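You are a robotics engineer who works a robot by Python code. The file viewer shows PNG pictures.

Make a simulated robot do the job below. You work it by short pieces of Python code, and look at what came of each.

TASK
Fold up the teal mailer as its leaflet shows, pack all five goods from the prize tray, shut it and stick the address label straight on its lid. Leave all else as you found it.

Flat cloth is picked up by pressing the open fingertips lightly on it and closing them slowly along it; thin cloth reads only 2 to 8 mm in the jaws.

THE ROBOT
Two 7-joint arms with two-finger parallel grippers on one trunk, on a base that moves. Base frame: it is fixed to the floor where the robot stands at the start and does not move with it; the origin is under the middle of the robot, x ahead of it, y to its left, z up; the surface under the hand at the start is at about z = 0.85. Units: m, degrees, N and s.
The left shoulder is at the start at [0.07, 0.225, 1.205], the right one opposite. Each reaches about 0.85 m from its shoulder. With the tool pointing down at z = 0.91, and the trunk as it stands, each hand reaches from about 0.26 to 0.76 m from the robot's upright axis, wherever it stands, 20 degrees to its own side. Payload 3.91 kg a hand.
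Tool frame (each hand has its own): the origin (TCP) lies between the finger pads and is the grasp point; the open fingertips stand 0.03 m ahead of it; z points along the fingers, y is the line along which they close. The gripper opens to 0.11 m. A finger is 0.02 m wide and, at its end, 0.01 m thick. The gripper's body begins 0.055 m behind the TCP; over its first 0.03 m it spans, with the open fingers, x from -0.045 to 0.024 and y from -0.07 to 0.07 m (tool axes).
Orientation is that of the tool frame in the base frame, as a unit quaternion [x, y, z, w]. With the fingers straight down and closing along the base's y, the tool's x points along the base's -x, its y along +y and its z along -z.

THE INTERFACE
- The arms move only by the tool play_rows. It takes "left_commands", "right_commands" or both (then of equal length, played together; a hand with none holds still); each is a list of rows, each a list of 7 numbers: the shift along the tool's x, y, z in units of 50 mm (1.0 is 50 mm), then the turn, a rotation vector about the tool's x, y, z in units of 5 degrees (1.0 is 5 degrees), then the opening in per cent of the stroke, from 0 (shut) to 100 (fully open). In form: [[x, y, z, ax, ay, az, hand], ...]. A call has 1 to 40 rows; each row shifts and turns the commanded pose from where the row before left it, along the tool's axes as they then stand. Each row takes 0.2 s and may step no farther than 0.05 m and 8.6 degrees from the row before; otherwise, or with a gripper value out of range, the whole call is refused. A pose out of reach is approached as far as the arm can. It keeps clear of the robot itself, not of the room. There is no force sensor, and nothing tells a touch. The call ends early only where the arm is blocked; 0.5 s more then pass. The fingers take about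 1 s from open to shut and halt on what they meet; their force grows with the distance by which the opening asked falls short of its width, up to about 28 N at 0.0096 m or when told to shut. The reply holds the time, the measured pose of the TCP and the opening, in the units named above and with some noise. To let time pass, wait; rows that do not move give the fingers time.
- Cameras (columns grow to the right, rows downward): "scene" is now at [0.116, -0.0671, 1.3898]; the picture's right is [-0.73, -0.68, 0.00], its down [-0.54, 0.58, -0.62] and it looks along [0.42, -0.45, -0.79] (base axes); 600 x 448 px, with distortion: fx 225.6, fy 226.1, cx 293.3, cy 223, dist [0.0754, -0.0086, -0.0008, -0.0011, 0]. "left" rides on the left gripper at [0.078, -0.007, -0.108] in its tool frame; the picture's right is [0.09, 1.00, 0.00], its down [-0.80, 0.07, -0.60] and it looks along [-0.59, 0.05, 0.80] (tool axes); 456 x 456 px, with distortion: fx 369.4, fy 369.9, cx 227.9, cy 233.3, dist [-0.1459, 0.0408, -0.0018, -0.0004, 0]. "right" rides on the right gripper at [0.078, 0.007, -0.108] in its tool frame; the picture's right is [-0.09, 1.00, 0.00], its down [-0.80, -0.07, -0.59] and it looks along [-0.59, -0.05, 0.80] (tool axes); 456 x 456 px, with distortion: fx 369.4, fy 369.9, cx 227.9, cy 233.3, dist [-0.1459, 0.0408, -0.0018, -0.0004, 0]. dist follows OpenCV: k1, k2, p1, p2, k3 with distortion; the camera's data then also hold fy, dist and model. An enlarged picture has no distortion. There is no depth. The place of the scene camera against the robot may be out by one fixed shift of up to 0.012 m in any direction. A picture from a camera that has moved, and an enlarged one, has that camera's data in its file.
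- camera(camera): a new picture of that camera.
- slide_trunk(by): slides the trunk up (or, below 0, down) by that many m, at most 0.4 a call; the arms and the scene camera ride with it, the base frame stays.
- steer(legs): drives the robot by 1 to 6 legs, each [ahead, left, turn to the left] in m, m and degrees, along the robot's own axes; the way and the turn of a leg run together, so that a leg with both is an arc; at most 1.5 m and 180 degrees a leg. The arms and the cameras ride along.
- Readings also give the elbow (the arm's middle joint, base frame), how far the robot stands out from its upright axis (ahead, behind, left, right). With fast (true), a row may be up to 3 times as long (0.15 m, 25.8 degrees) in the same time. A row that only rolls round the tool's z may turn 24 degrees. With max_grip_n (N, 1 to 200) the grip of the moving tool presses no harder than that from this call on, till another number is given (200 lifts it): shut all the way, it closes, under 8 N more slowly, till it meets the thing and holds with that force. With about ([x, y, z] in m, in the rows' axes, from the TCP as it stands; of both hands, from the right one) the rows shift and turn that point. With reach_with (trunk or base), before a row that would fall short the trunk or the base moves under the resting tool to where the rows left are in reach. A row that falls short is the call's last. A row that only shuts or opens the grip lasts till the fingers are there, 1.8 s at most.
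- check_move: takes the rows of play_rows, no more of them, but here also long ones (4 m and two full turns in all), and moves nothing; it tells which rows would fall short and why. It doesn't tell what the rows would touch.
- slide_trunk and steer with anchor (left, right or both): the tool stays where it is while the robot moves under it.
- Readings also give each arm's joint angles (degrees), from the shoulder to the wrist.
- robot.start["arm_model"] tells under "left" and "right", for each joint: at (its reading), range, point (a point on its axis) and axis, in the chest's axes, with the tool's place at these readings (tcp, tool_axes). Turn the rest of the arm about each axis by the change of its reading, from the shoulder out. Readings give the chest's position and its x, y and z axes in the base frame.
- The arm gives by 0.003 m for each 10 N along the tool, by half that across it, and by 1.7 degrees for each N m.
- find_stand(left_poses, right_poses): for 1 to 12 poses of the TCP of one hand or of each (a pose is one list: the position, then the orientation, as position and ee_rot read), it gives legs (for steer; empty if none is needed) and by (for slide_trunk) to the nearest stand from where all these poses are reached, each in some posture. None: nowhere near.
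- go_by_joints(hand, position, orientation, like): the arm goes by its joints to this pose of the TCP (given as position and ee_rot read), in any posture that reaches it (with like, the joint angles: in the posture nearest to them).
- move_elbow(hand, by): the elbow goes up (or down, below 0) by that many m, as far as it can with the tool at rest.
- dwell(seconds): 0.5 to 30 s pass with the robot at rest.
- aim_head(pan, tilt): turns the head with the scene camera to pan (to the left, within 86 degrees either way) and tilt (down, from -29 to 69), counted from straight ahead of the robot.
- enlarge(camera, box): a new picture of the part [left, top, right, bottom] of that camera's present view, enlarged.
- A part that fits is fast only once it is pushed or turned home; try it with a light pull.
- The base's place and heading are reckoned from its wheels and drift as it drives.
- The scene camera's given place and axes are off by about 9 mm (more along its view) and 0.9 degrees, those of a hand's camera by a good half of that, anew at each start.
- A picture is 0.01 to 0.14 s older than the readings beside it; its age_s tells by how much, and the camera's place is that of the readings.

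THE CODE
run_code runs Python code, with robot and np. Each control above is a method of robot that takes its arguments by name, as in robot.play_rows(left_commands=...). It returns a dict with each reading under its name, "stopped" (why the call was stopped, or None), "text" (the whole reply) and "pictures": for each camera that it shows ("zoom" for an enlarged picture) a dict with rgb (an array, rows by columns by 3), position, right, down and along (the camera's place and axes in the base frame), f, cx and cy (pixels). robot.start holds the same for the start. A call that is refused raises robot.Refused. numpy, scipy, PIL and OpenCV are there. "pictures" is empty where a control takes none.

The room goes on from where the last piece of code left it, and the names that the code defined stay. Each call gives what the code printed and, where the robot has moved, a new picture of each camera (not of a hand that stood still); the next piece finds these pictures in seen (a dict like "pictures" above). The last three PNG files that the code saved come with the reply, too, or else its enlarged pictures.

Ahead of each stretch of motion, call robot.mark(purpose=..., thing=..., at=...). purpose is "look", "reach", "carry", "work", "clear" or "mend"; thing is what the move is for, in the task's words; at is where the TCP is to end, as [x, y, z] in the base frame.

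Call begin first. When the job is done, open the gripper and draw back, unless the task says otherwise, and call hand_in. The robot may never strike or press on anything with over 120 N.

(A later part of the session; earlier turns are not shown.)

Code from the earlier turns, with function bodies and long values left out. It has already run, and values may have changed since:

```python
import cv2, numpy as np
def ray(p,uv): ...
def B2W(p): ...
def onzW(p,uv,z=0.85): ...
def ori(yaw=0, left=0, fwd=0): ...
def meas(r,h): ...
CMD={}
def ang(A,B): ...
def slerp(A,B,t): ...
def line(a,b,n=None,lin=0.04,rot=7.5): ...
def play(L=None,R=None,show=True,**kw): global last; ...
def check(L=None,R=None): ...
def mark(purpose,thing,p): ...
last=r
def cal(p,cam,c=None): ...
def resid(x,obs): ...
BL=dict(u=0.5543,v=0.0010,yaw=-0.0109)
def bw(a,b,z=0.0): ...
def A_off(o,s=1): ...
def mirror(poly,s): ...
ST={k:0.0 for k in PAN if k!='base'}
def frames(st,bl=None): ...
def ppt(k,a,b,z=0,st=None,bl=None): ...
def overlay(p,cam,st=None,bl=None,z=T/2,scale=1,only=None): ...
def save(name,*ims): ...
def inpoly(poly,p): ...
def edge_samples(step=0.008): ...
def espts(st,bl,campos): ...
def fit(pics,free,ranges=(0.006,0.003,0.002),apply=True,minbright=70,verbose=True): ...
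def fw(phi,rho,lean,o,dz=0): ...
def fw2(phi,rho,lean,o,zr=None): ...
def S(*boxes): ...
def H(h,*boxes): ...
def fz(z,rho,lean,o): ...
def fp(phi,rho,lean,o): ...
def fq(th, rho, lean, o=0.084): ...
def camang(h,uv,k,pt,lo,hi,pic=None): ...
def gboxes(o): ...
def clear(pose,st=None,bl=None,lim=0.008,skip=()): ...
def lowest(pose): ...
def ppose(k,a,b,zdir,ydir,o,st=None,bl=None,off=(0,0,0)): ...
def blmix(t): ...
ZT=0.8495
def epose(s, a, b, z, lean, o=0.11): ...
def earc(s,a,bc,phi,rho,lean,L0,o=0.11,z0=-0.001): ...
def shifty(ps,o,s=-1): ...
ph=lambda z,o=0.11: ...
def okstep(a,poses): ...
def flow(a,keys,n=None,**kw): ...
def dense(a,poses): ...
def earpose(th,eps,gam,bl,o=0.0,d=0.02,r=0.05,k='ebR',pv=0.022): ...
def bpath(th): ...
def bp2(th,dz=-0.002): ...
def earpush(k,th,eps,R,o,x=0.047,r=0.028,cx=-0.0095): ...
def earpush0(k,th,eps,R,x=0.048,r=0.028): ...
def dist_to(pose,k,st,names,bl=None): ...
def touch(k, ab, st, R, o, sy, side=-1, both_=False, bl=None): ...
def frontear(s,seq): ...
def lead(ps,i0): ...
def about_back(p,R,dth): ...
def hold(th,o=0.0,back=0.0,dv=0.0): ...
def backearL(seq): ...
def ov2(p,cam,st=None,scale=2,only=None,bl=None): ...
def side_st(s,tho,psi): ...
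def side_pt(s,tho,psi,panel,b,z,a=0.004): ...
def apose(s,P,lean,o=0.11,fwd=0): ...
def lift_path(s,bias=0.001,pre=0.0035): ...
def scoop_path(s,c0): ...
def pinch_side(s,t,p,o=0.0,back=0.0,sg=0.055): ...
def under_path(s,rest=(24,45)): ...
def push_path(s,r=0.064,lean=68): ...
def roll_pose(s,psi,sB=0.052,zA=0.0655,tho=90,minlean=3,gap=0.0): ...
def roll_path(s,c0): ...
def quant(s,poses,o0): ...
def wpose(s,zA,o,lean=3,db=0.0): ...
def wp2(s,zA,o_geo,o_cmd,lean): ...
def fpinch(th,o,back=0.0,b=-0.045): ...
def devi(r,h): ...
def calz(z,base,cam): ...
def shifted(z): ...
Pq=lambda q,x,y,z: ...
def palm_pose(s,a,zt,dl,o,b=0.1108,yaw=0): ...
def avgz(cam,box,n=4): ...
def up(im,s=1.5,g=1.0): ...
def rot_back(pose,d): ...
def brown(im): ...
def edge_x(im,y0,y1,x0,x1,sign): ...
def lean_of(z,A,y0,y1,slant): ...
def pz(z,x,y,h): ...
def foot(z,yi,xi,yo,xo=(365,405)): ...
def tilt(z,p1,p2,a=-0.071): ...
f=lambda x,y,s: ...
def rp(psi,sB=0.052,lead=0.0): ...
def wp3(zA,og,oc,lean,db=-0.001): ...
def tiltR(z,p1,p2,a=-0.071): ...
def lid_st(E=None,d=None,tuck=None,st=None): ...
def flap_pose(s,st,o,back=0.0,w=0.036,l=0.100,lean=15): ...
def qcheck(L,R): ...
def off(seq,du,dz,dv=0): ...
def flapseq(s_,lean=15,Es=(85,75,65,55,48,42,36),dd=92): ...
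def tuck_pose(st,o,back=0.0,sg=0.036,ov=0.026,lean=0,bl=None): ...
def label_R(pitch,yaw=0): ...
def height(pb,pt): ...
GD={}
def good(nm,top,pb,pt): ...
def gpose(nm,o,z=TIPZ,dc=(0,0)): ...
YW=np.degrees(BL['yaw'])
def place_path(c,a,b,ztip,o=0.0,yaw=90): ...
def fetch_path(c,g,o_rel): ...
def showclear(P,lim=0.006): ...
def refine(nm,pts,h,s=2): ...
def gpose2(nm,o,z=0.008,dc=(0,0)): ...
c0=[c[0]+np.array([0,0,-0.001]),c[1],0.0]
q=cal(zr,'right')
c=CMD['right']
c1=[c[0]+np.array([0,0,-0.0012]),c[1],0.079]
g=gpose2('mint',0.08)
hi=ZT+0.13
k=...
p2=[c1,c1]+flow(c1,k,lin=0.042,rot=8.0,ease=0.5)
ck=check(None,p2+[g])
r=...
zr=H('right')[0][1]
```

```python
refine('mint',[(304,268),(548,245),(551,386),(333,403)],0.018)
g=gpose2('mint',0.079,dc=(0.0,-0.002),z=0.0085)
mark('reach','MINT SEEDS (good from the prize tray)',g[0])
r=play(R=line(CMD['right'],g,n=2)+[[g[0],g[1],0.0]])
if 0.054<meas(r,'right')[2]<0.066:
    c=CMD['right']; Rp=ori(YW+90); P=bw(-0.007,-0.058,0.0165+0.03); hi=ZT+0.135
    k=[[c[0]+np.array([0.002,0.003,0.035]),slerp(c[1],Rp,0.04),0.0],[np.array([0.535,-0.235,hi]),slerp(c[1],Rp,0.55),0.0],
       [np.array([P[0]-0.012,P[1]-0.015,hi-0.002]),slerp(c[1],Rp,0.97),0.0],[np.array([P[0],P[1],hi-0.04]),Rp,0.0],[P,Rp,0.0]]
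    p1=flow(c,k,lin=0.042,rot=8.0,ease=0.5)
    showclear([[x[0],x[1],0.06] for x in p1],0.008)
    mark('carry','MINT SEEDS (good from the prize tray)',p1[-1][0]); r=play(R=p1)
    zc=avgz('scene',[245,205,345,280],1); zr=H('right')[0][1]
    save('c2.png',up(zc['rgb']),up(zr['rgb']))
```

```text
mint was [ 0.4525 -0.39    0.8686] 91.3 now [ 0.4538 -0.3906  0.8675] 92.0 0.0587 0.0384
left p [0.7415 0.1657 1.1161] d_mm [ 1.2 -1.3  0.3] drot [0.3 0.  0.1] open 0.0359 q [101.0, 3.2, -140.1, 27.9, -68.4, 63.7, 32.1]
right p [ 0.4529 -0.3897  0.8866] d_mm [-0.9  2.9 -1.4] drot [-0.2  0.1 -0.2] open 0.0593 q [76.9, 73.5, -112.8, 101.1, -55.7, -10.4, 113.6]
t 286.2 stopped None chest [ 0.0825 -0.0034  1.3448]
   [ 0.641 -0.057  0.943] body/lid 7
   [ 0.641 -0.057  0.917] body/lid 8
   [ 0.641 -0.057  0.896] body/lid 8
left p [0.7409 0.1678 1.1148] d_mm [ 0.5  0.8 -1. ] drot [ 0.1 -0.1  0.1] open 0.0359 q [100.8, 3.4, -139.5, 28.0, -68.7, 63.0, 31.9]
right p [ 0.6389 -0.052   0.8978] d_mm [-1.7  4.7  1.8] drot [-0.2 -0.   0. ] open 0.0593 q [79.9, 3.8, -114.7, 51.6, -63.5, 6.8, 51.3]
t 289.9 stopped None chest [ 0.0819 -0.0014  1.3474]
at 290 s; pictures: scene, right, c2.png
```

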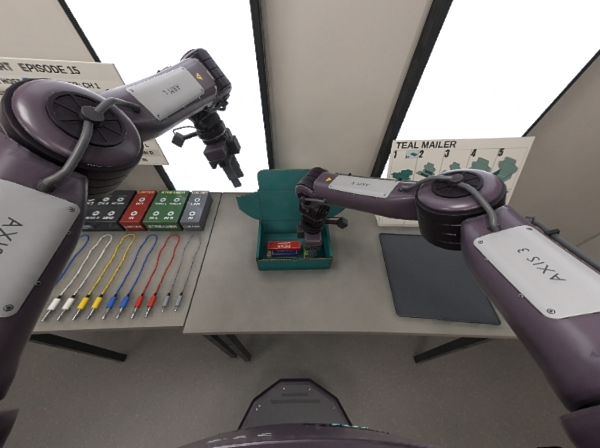

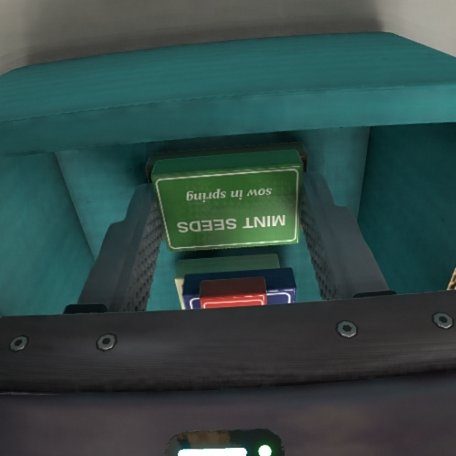

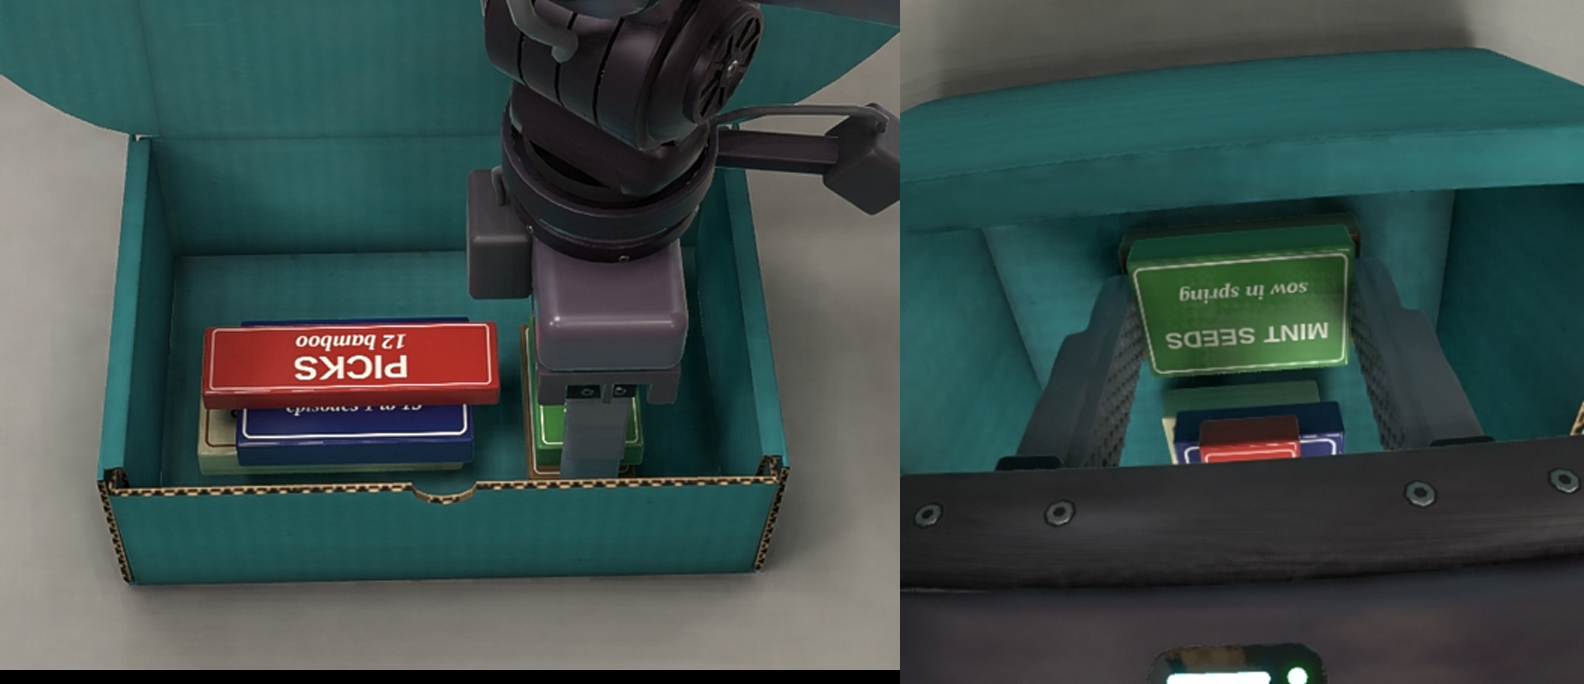

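```python
stA=dict(ST); print(ST,BL)
c=CMD['right']; c1=[c[0]+np.array([0,0,-0.001]),c[1],0.07]
hovR=flap_pose(-1,ST,0.034,0.055); hovL=flap_pose(1,ST,0.034,0.055)
k=[[np.array([c1[0][0]-0.002,c1[0][1],ZT+0.115]),c1[1],0.07],[bw(-0.012,-0.11,0.20),ori(YW+90,left=-6),0.05],[bw(0.01,-0.16,0.262),slerp(ori(YW+90),hovR[1],0.9),0.036],hovR]
pr=[c1,c1]+flow(c1,k,lin=0.042,rot=8.0,ease=0.5); showclear(pr[2:],0.008)
pl=[CMD['left']]*(len(pr)-4)+flow(CMD['left'],[hovL],n=4,ease=0.8); showclear(pl,0.008)
def flapseq2(s_,dd=93,Es=(82,74,66,58,50,43,36),lean=15):
    out=[flap_pose(s_,ST,0.03,lean=lean)]+[flap_pose(s_,lid_st(None,d),0.0,lean=lean) for d in (23,46,69,dd)]
    out+=[flap_pose(s_,lid_st(E,dd),0.0,lean=lean) for E in Es]
    return out+[flap_pose(s_,lid_st(Es[-1],dd),0.02,0.04,lean=lean)]
print(len(pr))
ck=check(pl+flapseq2(1),pr+flapseq2(-1))
```

```text
{'front': np.float64(86.12992060889326), 'back': np.float64(90.53155629291157), 'lid': np.float64(-0.14225333346194127), 'tuck': 0, 'efL': 90, 'ebL': 90, 'soL': 90, 'stL': 84, 'siL': 96, 'dL': 0.0, 'efR': 90, 'ebR': 90, 'soR': 90, 'stR': 85, 'siR': 95, 'dR': 0.0} {'u': 0.647, 'v': np.float64(0.001388297954974125), 'yaw': np.float64(0.010351987573778)}
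12
every row is in reach
at 290 s; pictures: scene
```

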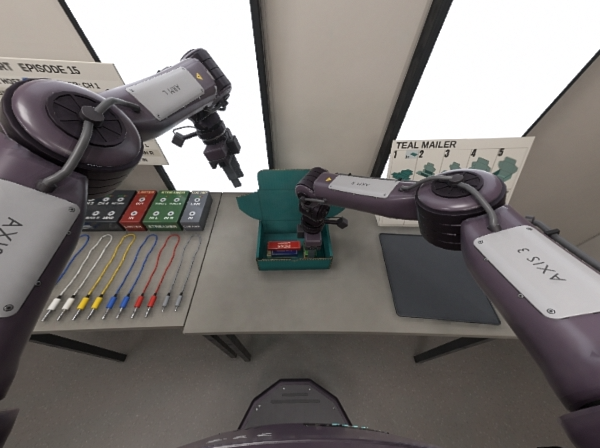

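```python
mark('reach','dust flaps of the mailer lid',hovR[0])
r=play(L=pl,R=pr)
zb=avgz('scene',[200,130,400,320],2)
pl_=H('left')[0]; pr_=H('right')[0]; zl1=H('left',[60,0,300,240])[0]; zr1=H('right',[150,0,390,240])[0]
print('left only'); stl,bll=fit([pl_,zl1],['u','v','back','dL'],ranges=(0.006,0.003,0.002),minbright=45,apply=False)
print('right only'); str_,blr=fit([pr_,zr1],['u','v','back','dR'],ranges=(0.006,0.003,0.002),minbright=45,apply=False)
fit([('scene',zb),pl_,zl1,pr_,zr1],['u','v','yaw','back','lid','dL','dR'],ranges=(0.006,0.003,0.002),minbright=45)
save('c2.png',overlay(pl_[1],'left',scale=1.6,only=['dL','lid','soL','front']),overlay(pr_[1],'right',scale=1.6,only=['dR','lid','soR','front']))
```

```text
left p [0.7169 0.1647 1.11  ] d_mm [ 0.1  0.4 -0.1] drot [ 0.1  0.2 -0.1] open 0.0340 q [103.4, 21.2, -115.5, 54.6, -70.2, 34.0, 37.6]
right p [ 0.7213 -0.1594  1.1102] d_mm [1.1 0.7 0.1] drot [ 0.1 -0.  -0.1] open 0.0346 q [102.6, 20.1, -114.5, 52.5, -71.1, 33.7, 35.7]
t 293.8 stopped None chest [ 0.0845 -0.0023  1.3433]
left only
n [52, 33] rms mm 0.73 {'u': (0.6475, 0.0001), 'v': (0.0047, 0.0002), 'back': (90.3254, 0.788), 'dL': (0.0, 20.0)}
right only
n [50, 29] rms mm 0.76 {'u': (0.648, 0.0001), 'v': (-0.0021, 0.0003), 'back': (91.1354, 0.9261), 'dR': (0.0, 20.0)}
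n [101, 44, 24, 46, 23] rms mm 0.73 {'u': (0.6473, 0.0001), 'v': (0.0014, 0.0001), 'yaw': (0.0095, 0.001), 'back': (88.8282, 0.3465), 'lid': (1.919, 0.463), 'dL': (1.6196, 0.6176), 'dR': (0.4623, 0.6419)}
at 294 s; pictures: scene, right, left, c2.png
```

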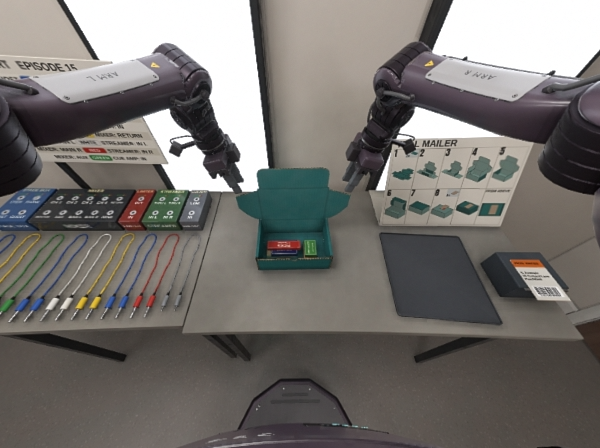

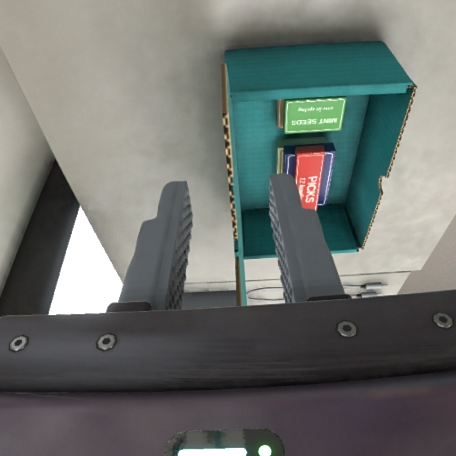

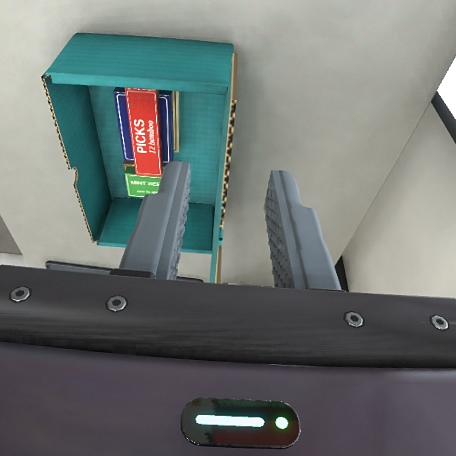

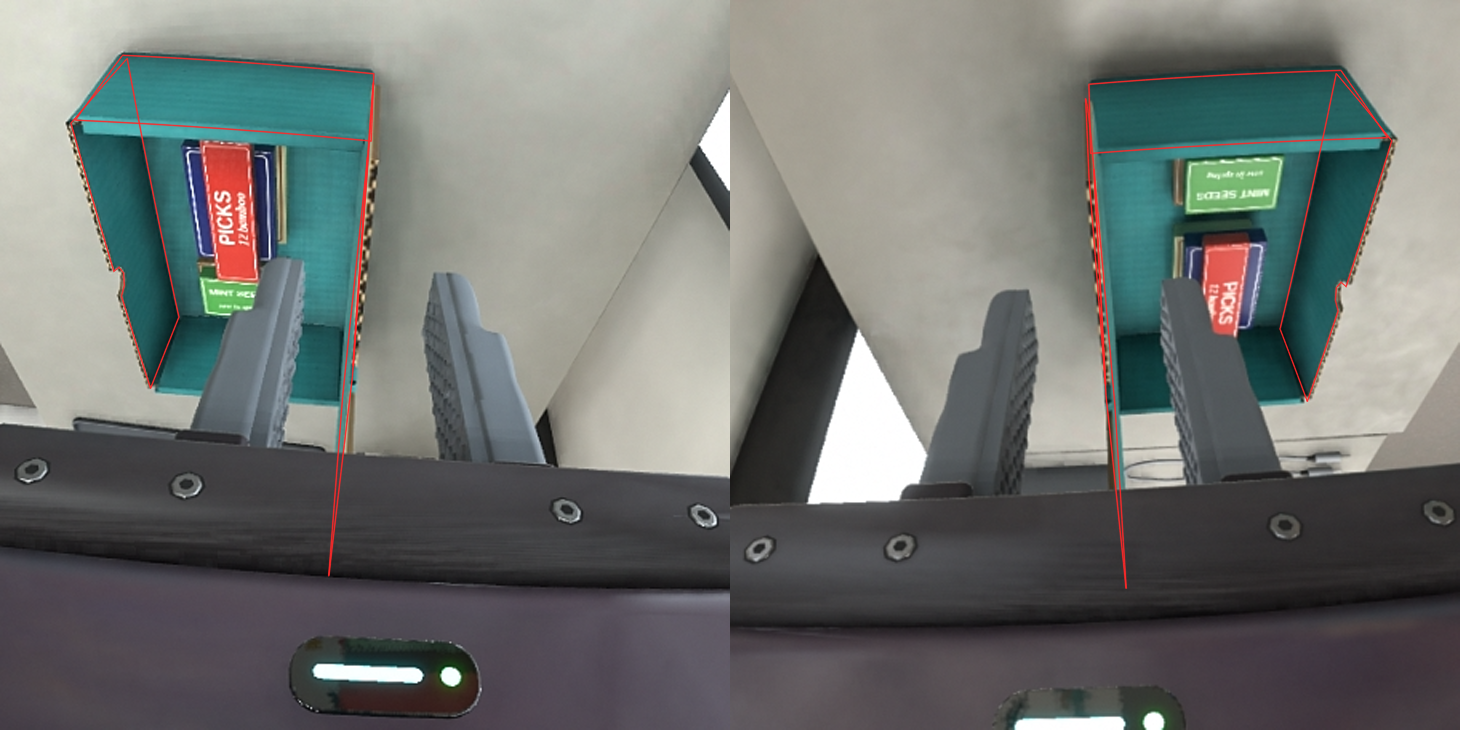

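```python
ST.update(back=90.3,lid=0.0,dL=0.0,dR=0.0); BL.update(u=0.6475,v=0.0014,yaw=0.0098)
gL=flap_pose(1,ST,0.016); gR=flap_pose(-1,ST,0.016)
pl=flow(CMD['left'],[gL],n=3,ease=0.6)+[[gL[0],gL[1],0.0]]; pr=flow(CMD['right'],[gR],n=3,ease=0.6)+[[gR[0],gR[1],0.0]]
mark('reach','dust flaps of the mailer lid',gR[0])
r=play(L=pl,R=pr,max_grip_n=200)
pl_=H('left')[0]; pr_=H('right')[0]
zl1=avgz('left',[150,0,310,160],2); zr1=avgz('right',[146,0,306,160],2)
save('c2.png',ov2(zl1,'left',scale=1.6,only=['dL']),ov2(zr1,'right',scale=1.6,only=['dR']))
zb=avgz('scene',[220,140,370,260],2); save('c3.png',overlay(zb,'scene',scale=1.5,only=['dL','dR','lid','tuck']))
```

```text
left p [0.7185 0.1507 1.0561] d_mm [ 0.1  0.7 -0.9] drot [-0.   0.2 -0.1] open 0.0020 q [97.2, 19.4, -114.9, 52.6, -65.7, 30.8, 38.7]
right p [ 0.7201 -0.146   1.0565] d_mm [-1.3 -0.2 -0.5] drot [0.  0.2 0.1] open 0.0019 q [96.5, 17.9, -114.1, 50.2, -66.8, 31.0, 36.8]
t 295.5 stopped None chest [ 0.0847 -0.0024  1.3433]
at 296 s; pictures: scene, right, left, c2.png, c3.png
```

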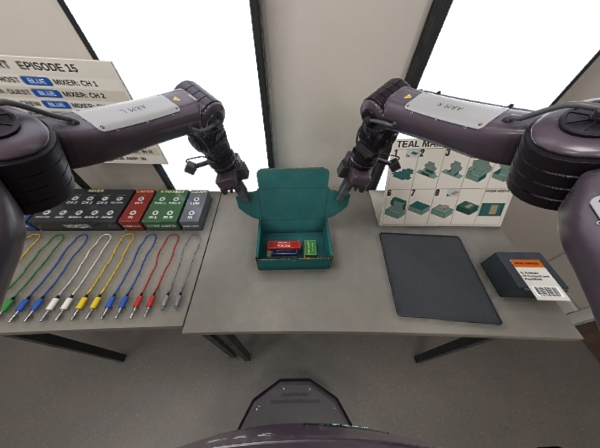

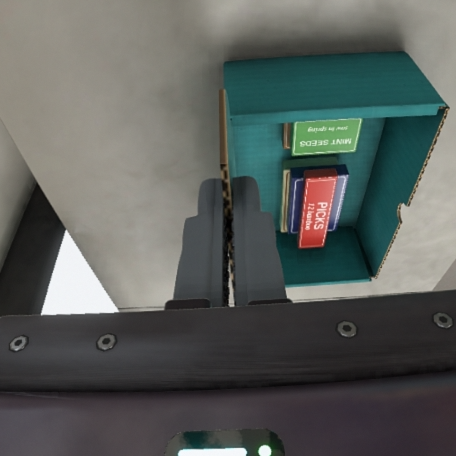

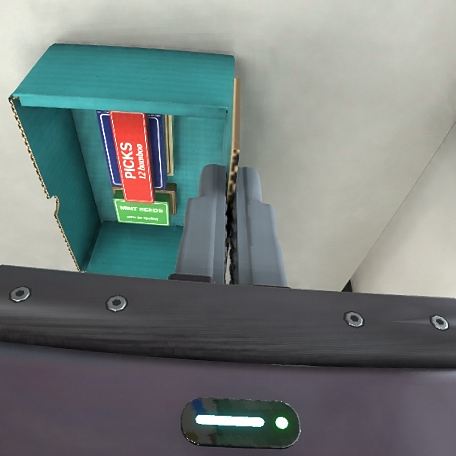

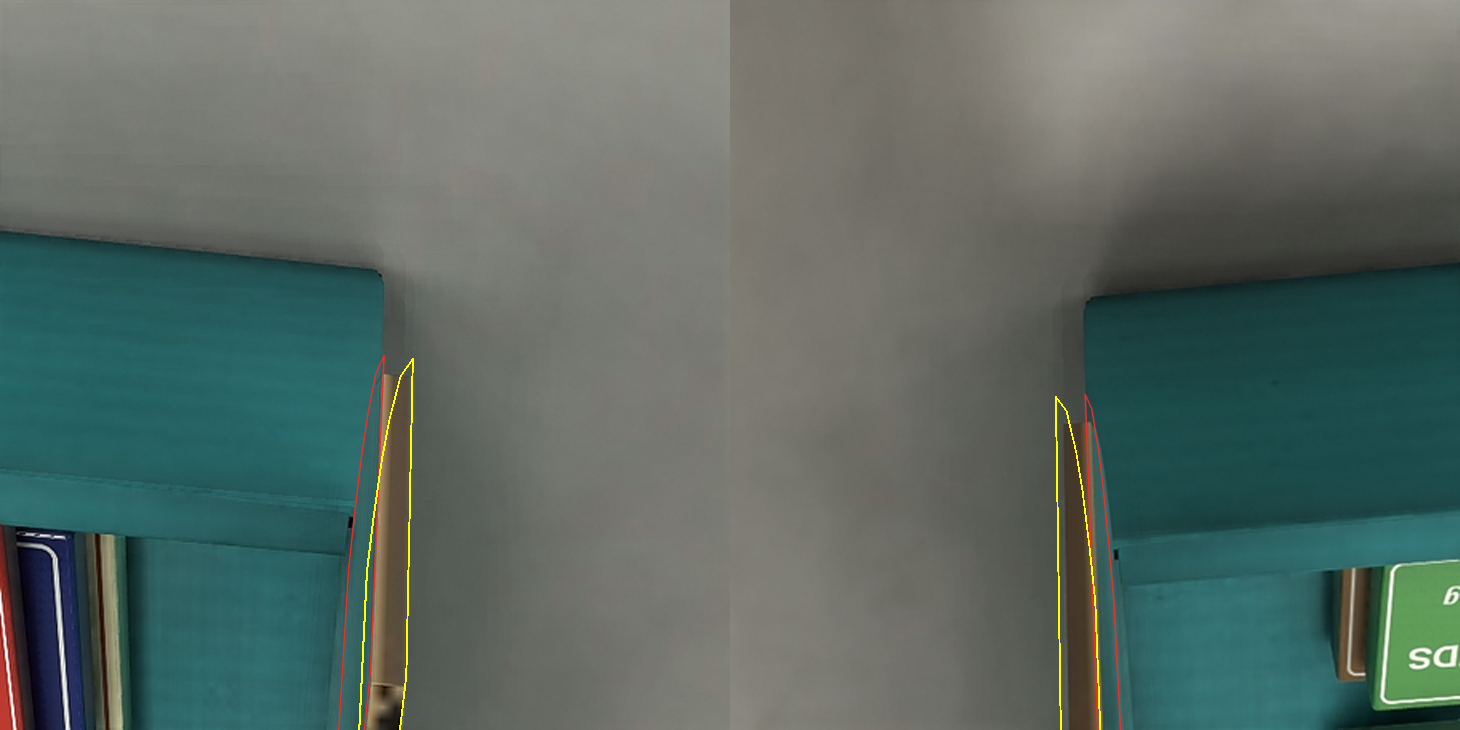

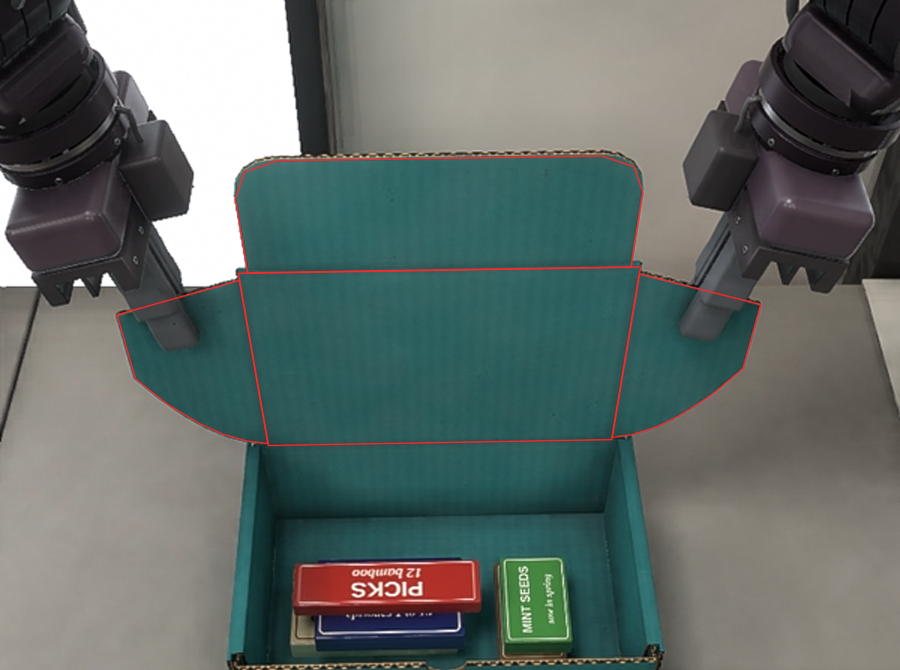

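```python
def on_panel(q,uv,k,zoff,st=None):
    Rp,t=frames(st or ST)[k]; o=B2W(q['position']); d=B2W(q['position']+ray(q,uv)[0])-o
    ol=Rp.T@(o-t); dl=Rp.T@d; return ol+dl*(zoff-ol[2])/dl[2]
q=cal(zb,'scene')
for nm,uv in (('dL',(181,349)),('dR',(701,338))):
    X=on_panel(q,f(*uv,1.5),nm,0.009); print(nm,'l %.4f w %.4f'%(X[0]-0.1505,abs(X[1])-0.1042))
for h,nm in (('left','dL'),('right','dR')):
    pm,Rm,_=meas(last,h); Rp,t=frames(ST)[nm]; X=Rp.T@(pm+Rm[:,2]*0.03-t); print(h,'by readings l %.4f w %.4f off %.4f'%(X[0]-0.1505,abs(X[1])-0.1042,X[2]))
DD=93
ds=list(np.linspace(0,DD,14)[1:])
L1=[flap_pose(1,lid_st(None,d),0.0) for d in ds]; R1=[flap_pose(-1,lid_st(None,d),0.0) for d in ds]
Es=[85,79,72,65,58,51,45,40,36]
L2=[flap_pose(1,lid_st(E,DD),0.0) for E in Es]; R2=[flap_pose(-1,lid_st(E,DD),0.0) for E in Es]
for p,d in zip(R1,ds):
    t=clear([p[0],p[1],0.003],lid_st(None,d),skip=[('tip','dR'),('fin','dR')],lim=0.01)
    if t: print(round(d),t)
for p,E in zip(R2,Es): print(E,np.round(p[0],3),clear([p[0],p[1],0.003],lid_st(E,DD),skip=[('tip','dR'),('fin','dR')],lim=0.012))
ck=check(L1+L2,R1+R2)
```

```text
dL l 0.0947 w 0.0363
dR l 0.0967 w 0.0380
left by readings l 0.0991 w 0.0367 off 0.0001
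right by readings l 0.0995 w 0.0361 off 0.0014
85 [ 0.667 -0.1    1.053] motor/tuck 11
79 [ 0.654 -0.1    1.046] motor/tuck 11
72 [ 0.64  -0.101  1.037] motor/tuck 11
65 [ 0.627 -0.101  1.026] motor/tuck 11
58 [ 0.616 -0.101  1.014] motor/tuck 11
51 [ 0.606 -0.101  1.001] motor/tuck 11
45 [ 0.599 -0.101  0.988] motor/tuck 11
40 [ 0.595 -0.101  0.977] motor/tuck 11
36 [ 0.592 -0.101  0.968] motor/tuck 11
every row is in reach
at 296 s; pictures: scene
```

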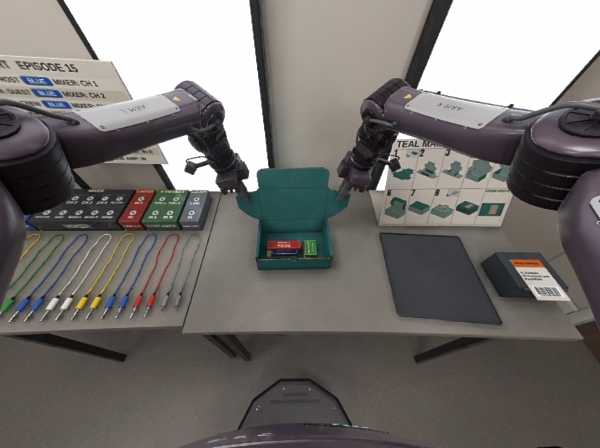

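```python
mark('work','dust flaps of the mailer lid',R1[-1][0])
r=play(L=L1,R=R1)
ST.update(dL=DD,dR=DD)
zb=avgz('scene',[220,150,370,280],2); save('c2.png',overlay(zb,'scene',scale=1.5,only=['dL','dR','lid','tuck','front']))
pl_=H('left')[0]; pr_=H('right')[0]
save('c3.png',overlay(pl_[1],'left',scale=1.6,only=['dL','soL','siL']),overlay(pr_[1],'right',scale=1.6,only=['dR','soR','siR']))
```

```text
left p [0.6727 0.1031 1.0561] d_mm [-2.5 -0.5 -0.6] drot [ 0.1 -0.1  0.2] open 0.0020 q [89.8, 23.7, -95.6, 78.3, -76.2, -12.4, 147.4]
right p [ 0.6762 -0.1003  1.0574] d_mm [-1.  -0.1  0.7] drot [-0.1  0.   0. ] open 0.0019 q [89.4, 23.3, -95.1, 77.4, -76.0, -12.3, 146.0]
t 298.5 stopped None chest [ 0.0834 -0.0007  1.3477]
at 299 s; pictures: scene, right, left, c2.png, c3.png
```

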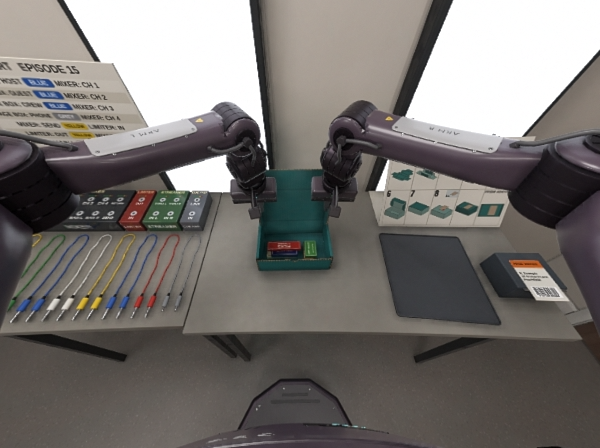

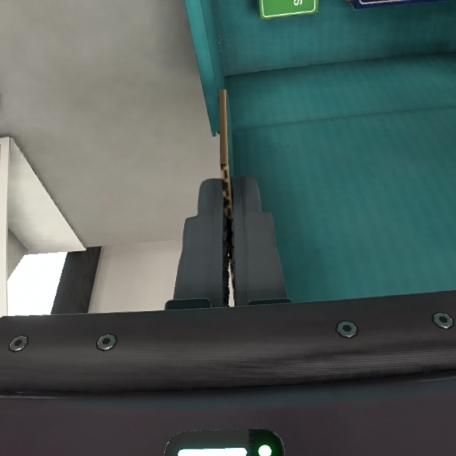

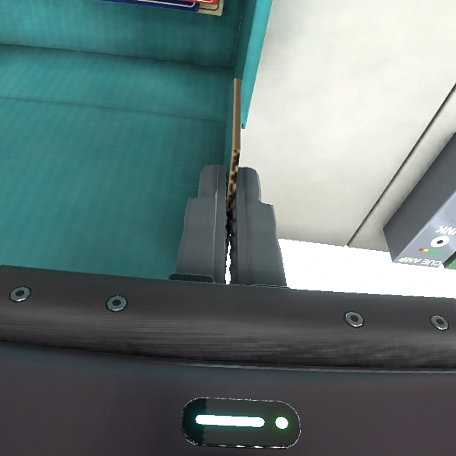

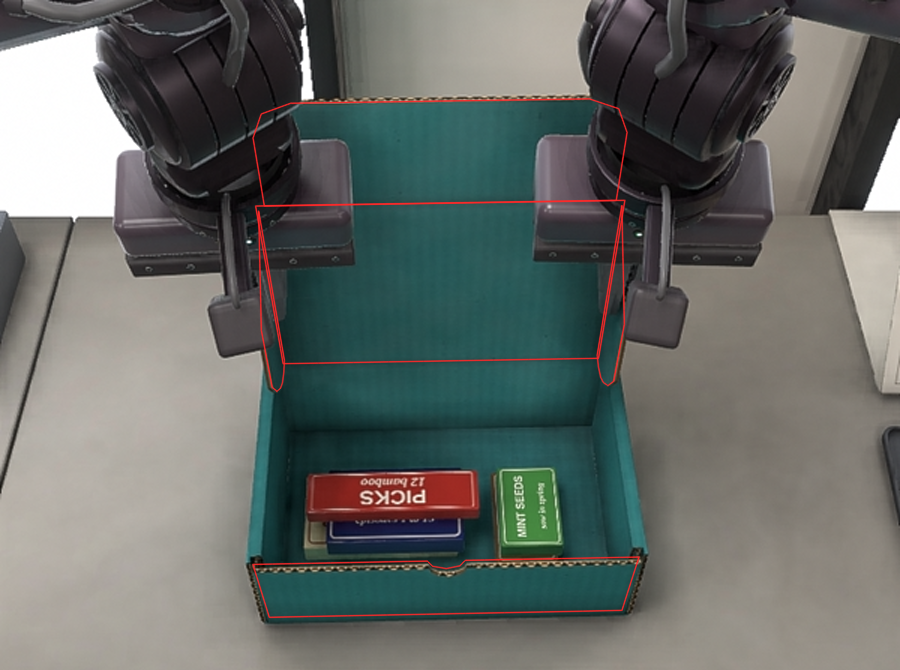

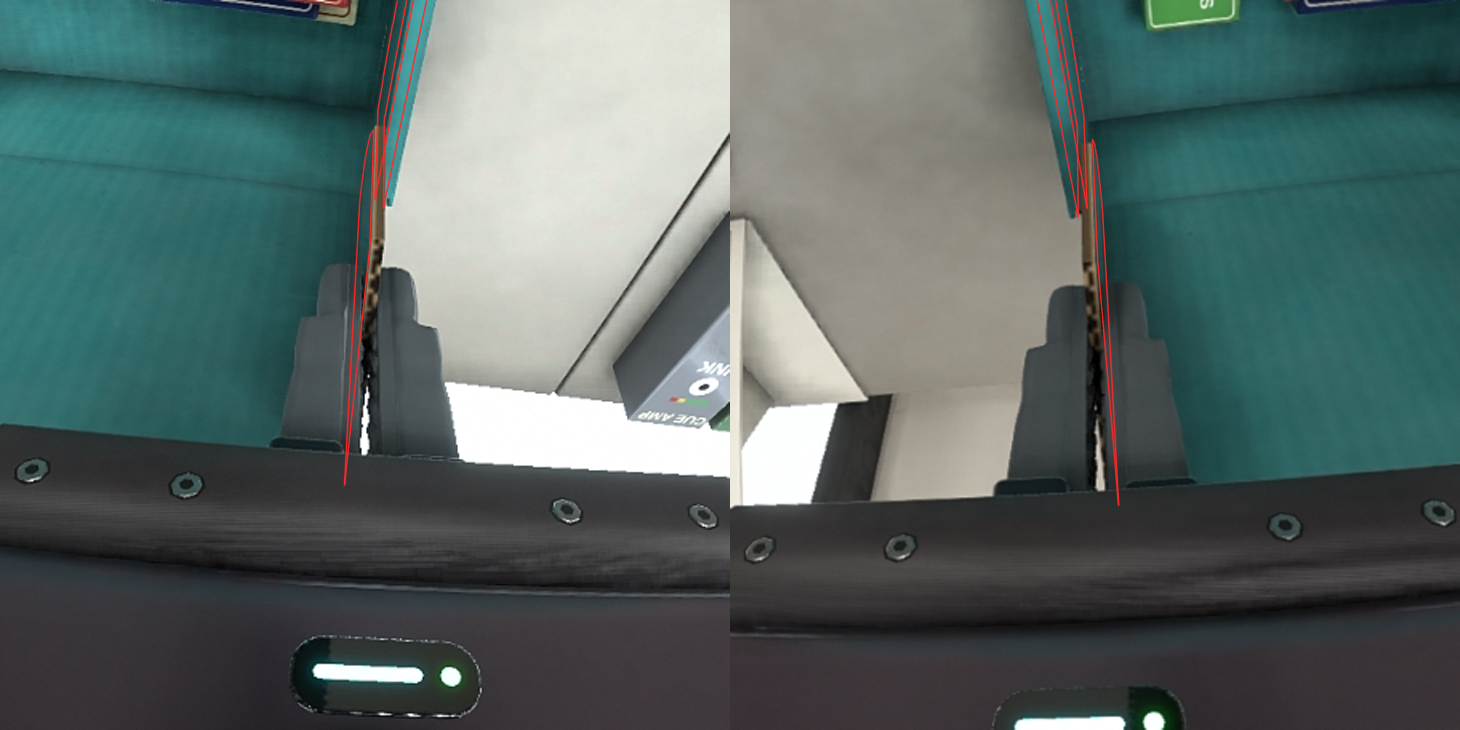

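```python
mark('work','mailer lid (dust flaps into the box)',R2[-1][0])
r=play(L=L2[:5],R=R2[:5])
ST.update(lid_st(58,DD))
zb=avgz('scene',[220,170,370,290],2); save('c2.png',overlay(zb,'scene',scale=1.5,only=['dL','dR','lid','tuck','front']))
pl_=H('left')[0]; pr_=H('right')[0]
save('c3.png',up(pl_[1]['rgb'],1.6,1.2),up(pr_[1]['rgb'],1.6,1.2))
```

```text
left p [0.6122 0.1046 1.0155] d_mm [-2.   1.6  1.3] drot [-0.   0.2  0.2] open 0.0020 q [84.0, 36.0, -108.7, 110.4, -50.4, -56.5, 154.6]
right p [ 0.6121 -0.1004  1.0143] d_mm [-4.   0.4  0.1] drot [ 0.2  0.2 -0.3] open 0.0019 q [83.5, 36.2, -108.1, 110.2, -49.2, -56.3, 152.6]
t 300.2 stopped None chest [ 0.081  -0.0026  1.3438]
at 300 s; pictures: scene, right, left, c2.png, c3.png
```

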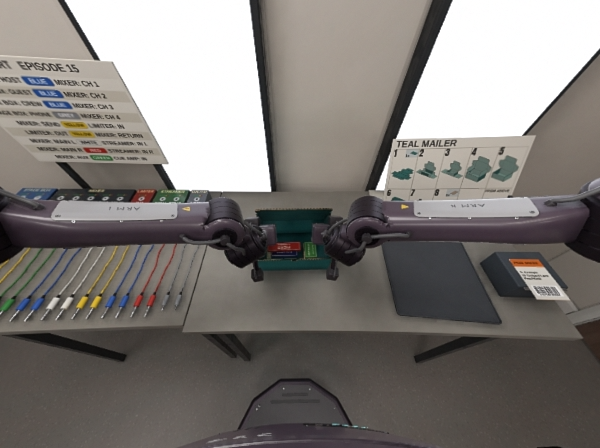

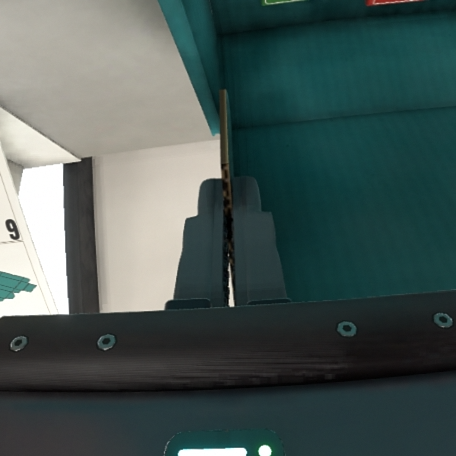

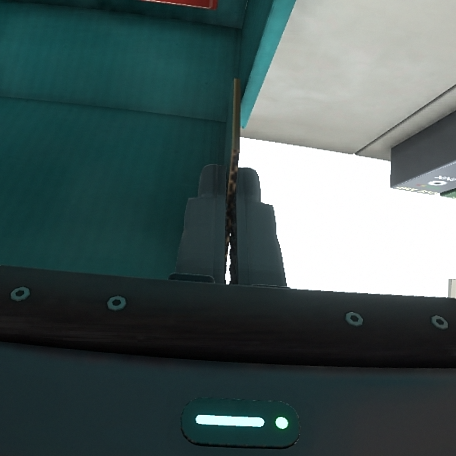

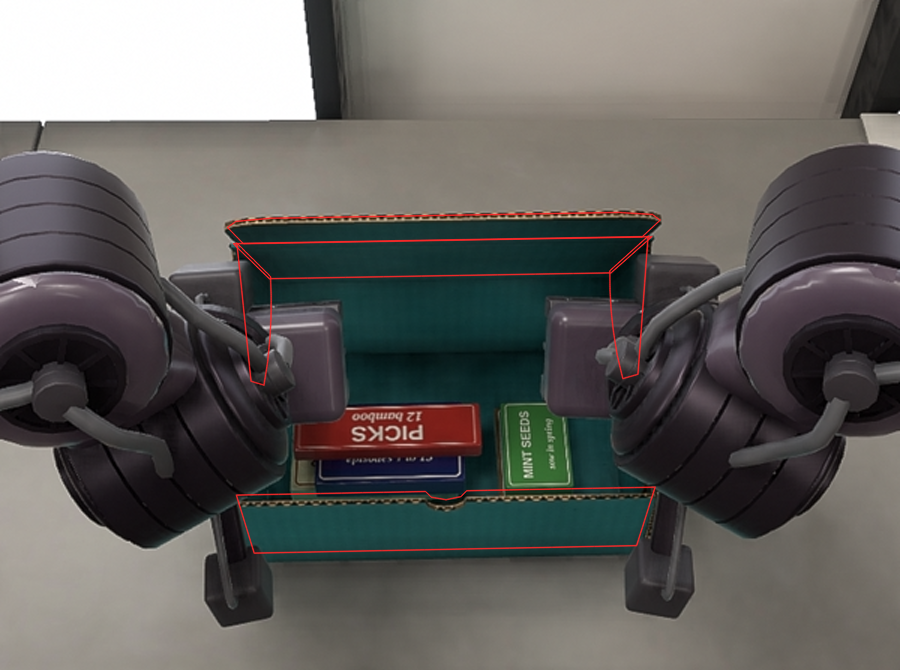

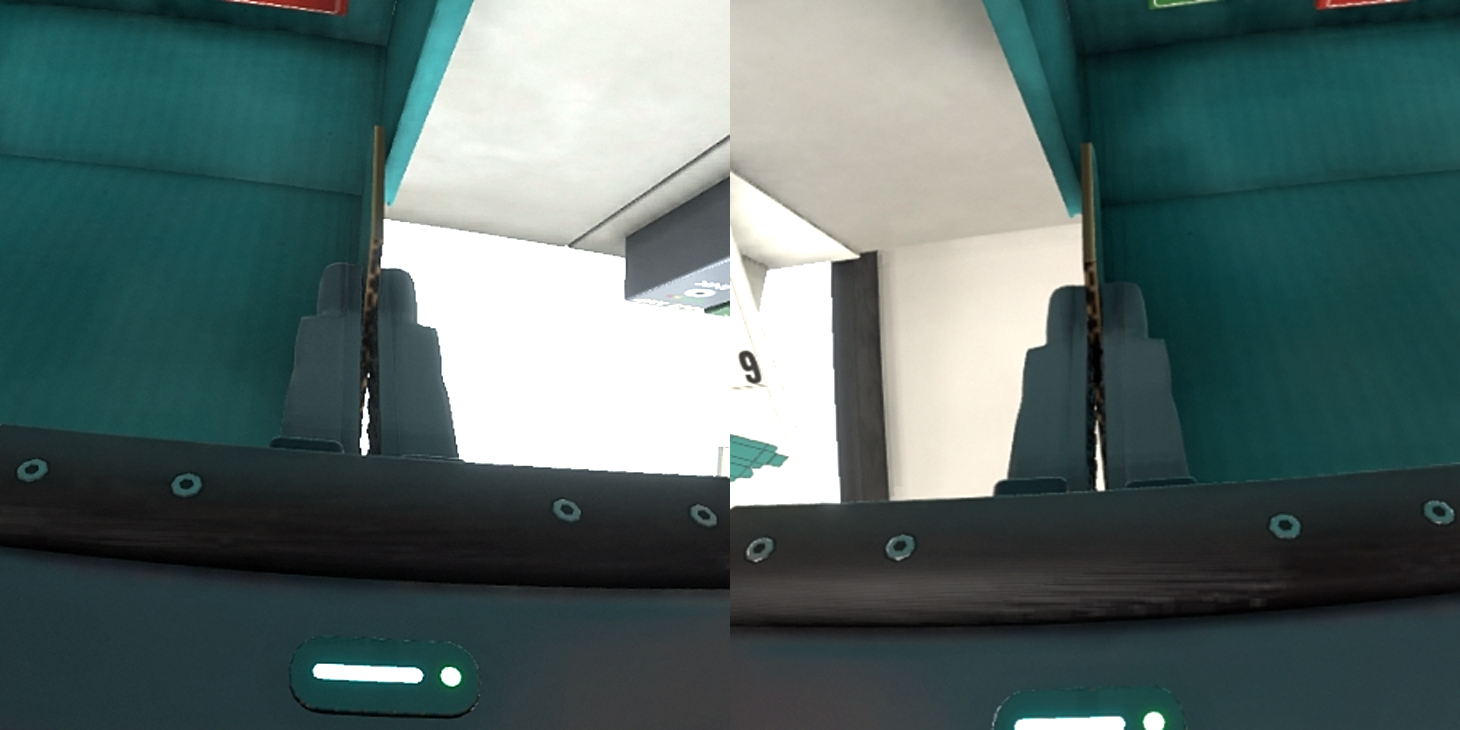

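```python
Es=[51,45,39,34]
L2=[flap_pose(1,lid_st(E,DD),0.0) for E in Es]; R2=[flap_pose(-1,lid_st(E,DD),0.0) for E in Es]
blm={**BL,'u':BL['u']-0.004}
for p,E in zip(R2,Es): print(E,np.round(p[0],3),clear([p[0]-[0.003,0,0],p[1],0.02],lid_st(E,DD),blm,skip=[('tip','dR'),('fin','dR')],lim=0.02))
ck=check(L2,R2)
mark('work','mailer lid (dust flaps into the box)',R2[-1][0])
if 'short' not in ck['text']:
    r=play(L=L2,R=R2); ST.update(lid_st(34,DD))
zb=avgz('scene',[220,190,370,310],2); save('c2.png',overlay(zb,'scene',scale=1.5,only=['lid','tuck','front']))
pl_=H('left')[0]; pr_=H('right')[0]
save('c3.png',up(pl_[1]['rgb'],1.6,1.2),up(pr_[1]['rgb'],1.6,1.2))
```

```text
51 [ 0.606 -0.101  1.001] motor/tuck 10
45 [ 0.599 -0.101  0.988] motor/tuck 10
39 [ 0.594 -0.101  0.975] motor/tuck 10
34 [ 0.59  -0.101  0.964] tip-/efR 16, tip-/soR 14, tip-/stR 14, tip-/siR 14, motor/tuck 10
every row is in reach
left p [0.5857 0.1024 0.9648] d_mm [-2.6 -0.4  0.9] drot [-0.3 -0.3  0.6] open 0.0020 q [90.8, 12.1, -148.1, 106.2, -16.7, -84.2, 166.2]
right p [ 0.5869 -0.0997  0.9639] d_mm [-3.3  1.4  0. ] drot [ 0.2 -0.2 -0.3] open 0.0019 q [91.2, 10.7, -148.1, 105.8, -20.6, -83.4, 170.0]
t 301.5 stopped None chest [ 0.0809 -0.0016  1.3474]
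at 301 s; pictures: scene, right, left, c2.png, c3.png
```

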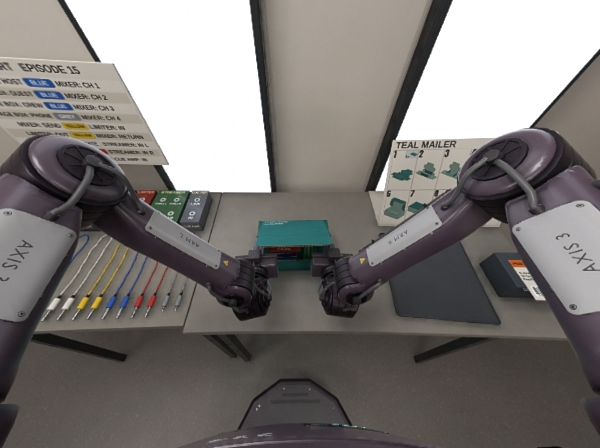

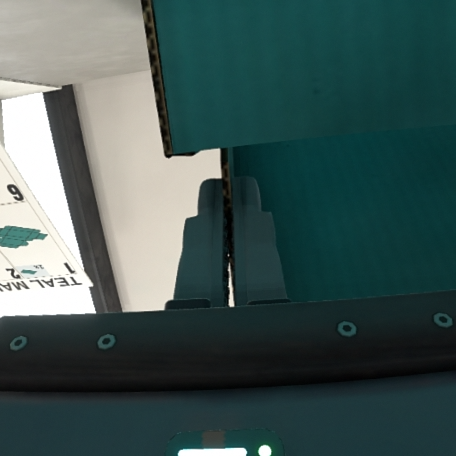

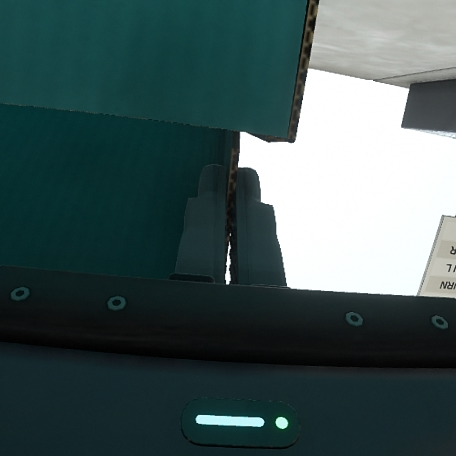

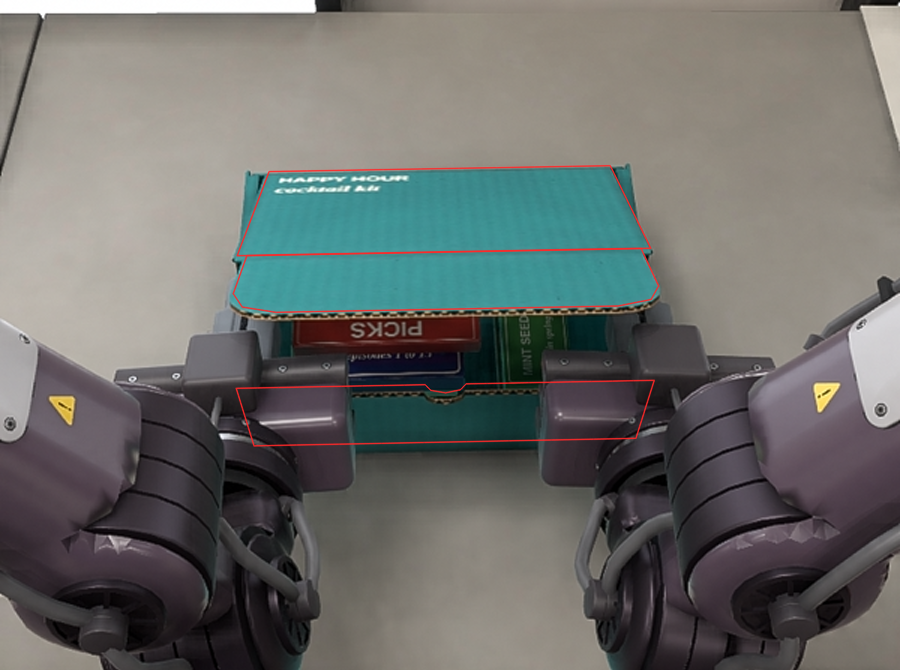

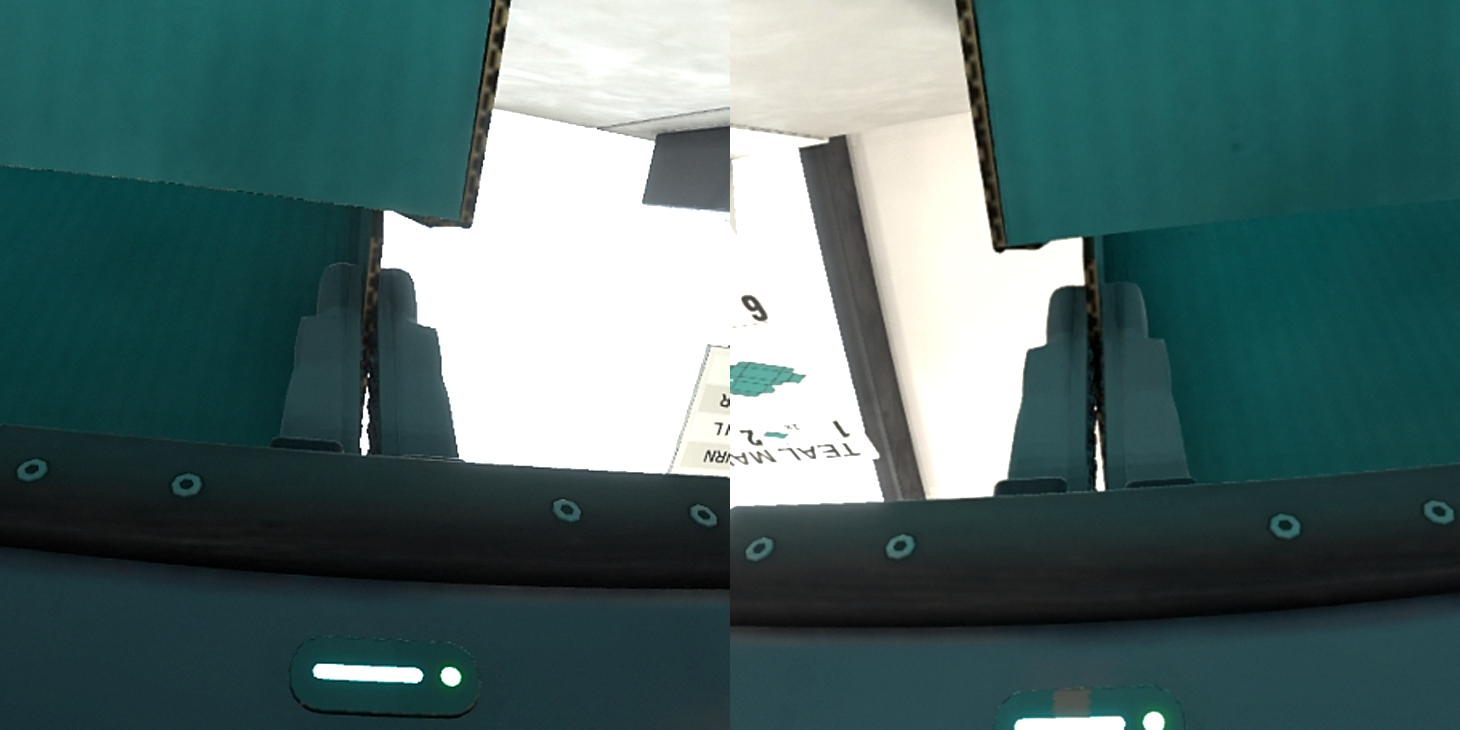

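```python
BL['u']=0.6435
zb=avgz('scene',[235,205,355,290],3)
fit([('scene',zb)],['u','v','yaw','lid'],ranges=(0.005,0.003,0.002),minbright=45)
print('E',180-ST['back']-ST['lid'])
save('c2.png',ov2(zb,'scene',scale=1.5,only=['lid','tuck','front','soL','soR']))
c=CMD['right']
TK=dict(sg=0.044,ov=0.018,lean=8)
o1=[c[0].copy(),c[1],0.014]
k1=[c[0]-c[1][:,2]*0.034+np.array([0,-0.002,0]),c[1],0.02]
tp_=tuck_pose(ST,0.03,0.04,**TK); print('rot',ang(c[1],tp_[1]))
k2=[bw(-0.125,-0.165,0.14),slerp(c[1],tp_[1],0.35),0.03]
k3=[bw(-0.105,-0.18,0.175),slerp(c[1],tp_[1],0.75),0.03]
pr=[o1,o1]+flow(o1,[k1,k2,k3,tp_],rot=8.0)
for ps in pr[2:]: print(np.round(ps[0],3),lowest(ps),clear(ps,lim=0.012))
ck=check(None,pr+[tuck_pose(ST,0.02,**TK)]+[tuck_pose(lid_st(E,88,tt),0.0,**TK) for E,tt in ((35,30),(36,60),(36,93))])
```

```text
n [31] rms mm 0.15 {'u': (0.6382, 0.0022), 'v': (0.0021, 0.0003), 'yaw': (0.0107, 0.0031), 'lid': (54.3321, 0.5228)}
E 35.36793217278219
rot 117.21051219789017
[ 0.564 -0.102  0.973] {'body': 115, 'wrist': 113, 'cam': 53} tip+/dR 6, tip-/dR 10
[ 0.551 -0.105  0.977] {'body': 118, 'wrist': 114, 'cam': 52} tip+/dR 10
[ 0.54  -0.113  0.98 ] {'body': 119, 'wrist': 112, 'cam': 47} 
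[ 0.531 -0.125  0.982] {'body': 116, 'wrist': 106, 'cam': 40} 
[ 0.523 -0.139  0.984] {'body': 111, 'wrist': 99, 'cam': 32} 
[ 0.518 -0.153  0.986] {'body': 106, 'wrist': 92, 'cam': 26} 
[ 0.515 -0.163  0.989] {'body': 101, 'wrist': 87, 'cam': 21} 
[ 0.516 -0.167  0.993] {'body': 97, 'wrist': 78, 'cam': 19} 
[ 0.518 -0.171  1.   ] {'body': 94, 'wrist': 73, 'cam': 21} 
[ 0.521 -0.174  1.007] {'body': 94, 'wrist': 71, 'cam': 26} 
[ 0.525 -0.177  1.014] {'body': 95, 'wrist': 72, 'cam': 33} 
[ 0.53  -0.178  1.02 ] {'body': 96, 'wrist': 74, 'cam': 41} 
[ 0.534 -0.179  1.024] {'body': 96, 'wrist': 76, 'cam': 48} 
[ 0.54  -0.177  1.026] {'body': 96, 'wrist': 79, 'cam': 54} 
[ 0.547 -0.172  1.028] {'body': 97, 'wrist': 84, 'cam': 62} 
[ 0.554 -0.165  1.03 ] {'body': 98, 'wrist': 89, 'cam': 69} 
[ 0.562 -0.157  1.03 ] {'body': 100, 'wrist': 95, 'cam': 76} 
[ 0.568 -0.149  1.031] {'body': 101, 'wrist': 100, 'cam': 82} 
right hand would fall short: row 4, 5, 6, 7, 8, 9, 10, 11, 12, 13, 14, 15, 16, 17, 18, 19, 20, 21, 22, 23, 24 (row 4: joint 3, 7 at its end (1 is at the shoulder); short by 0.007 m and 2.0 degrees; another posture of the arm reaches the last pose; with reach_with the robot looks for a place from which the rows are in reach)
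at 301 s; pictures: scene, c2.png
```

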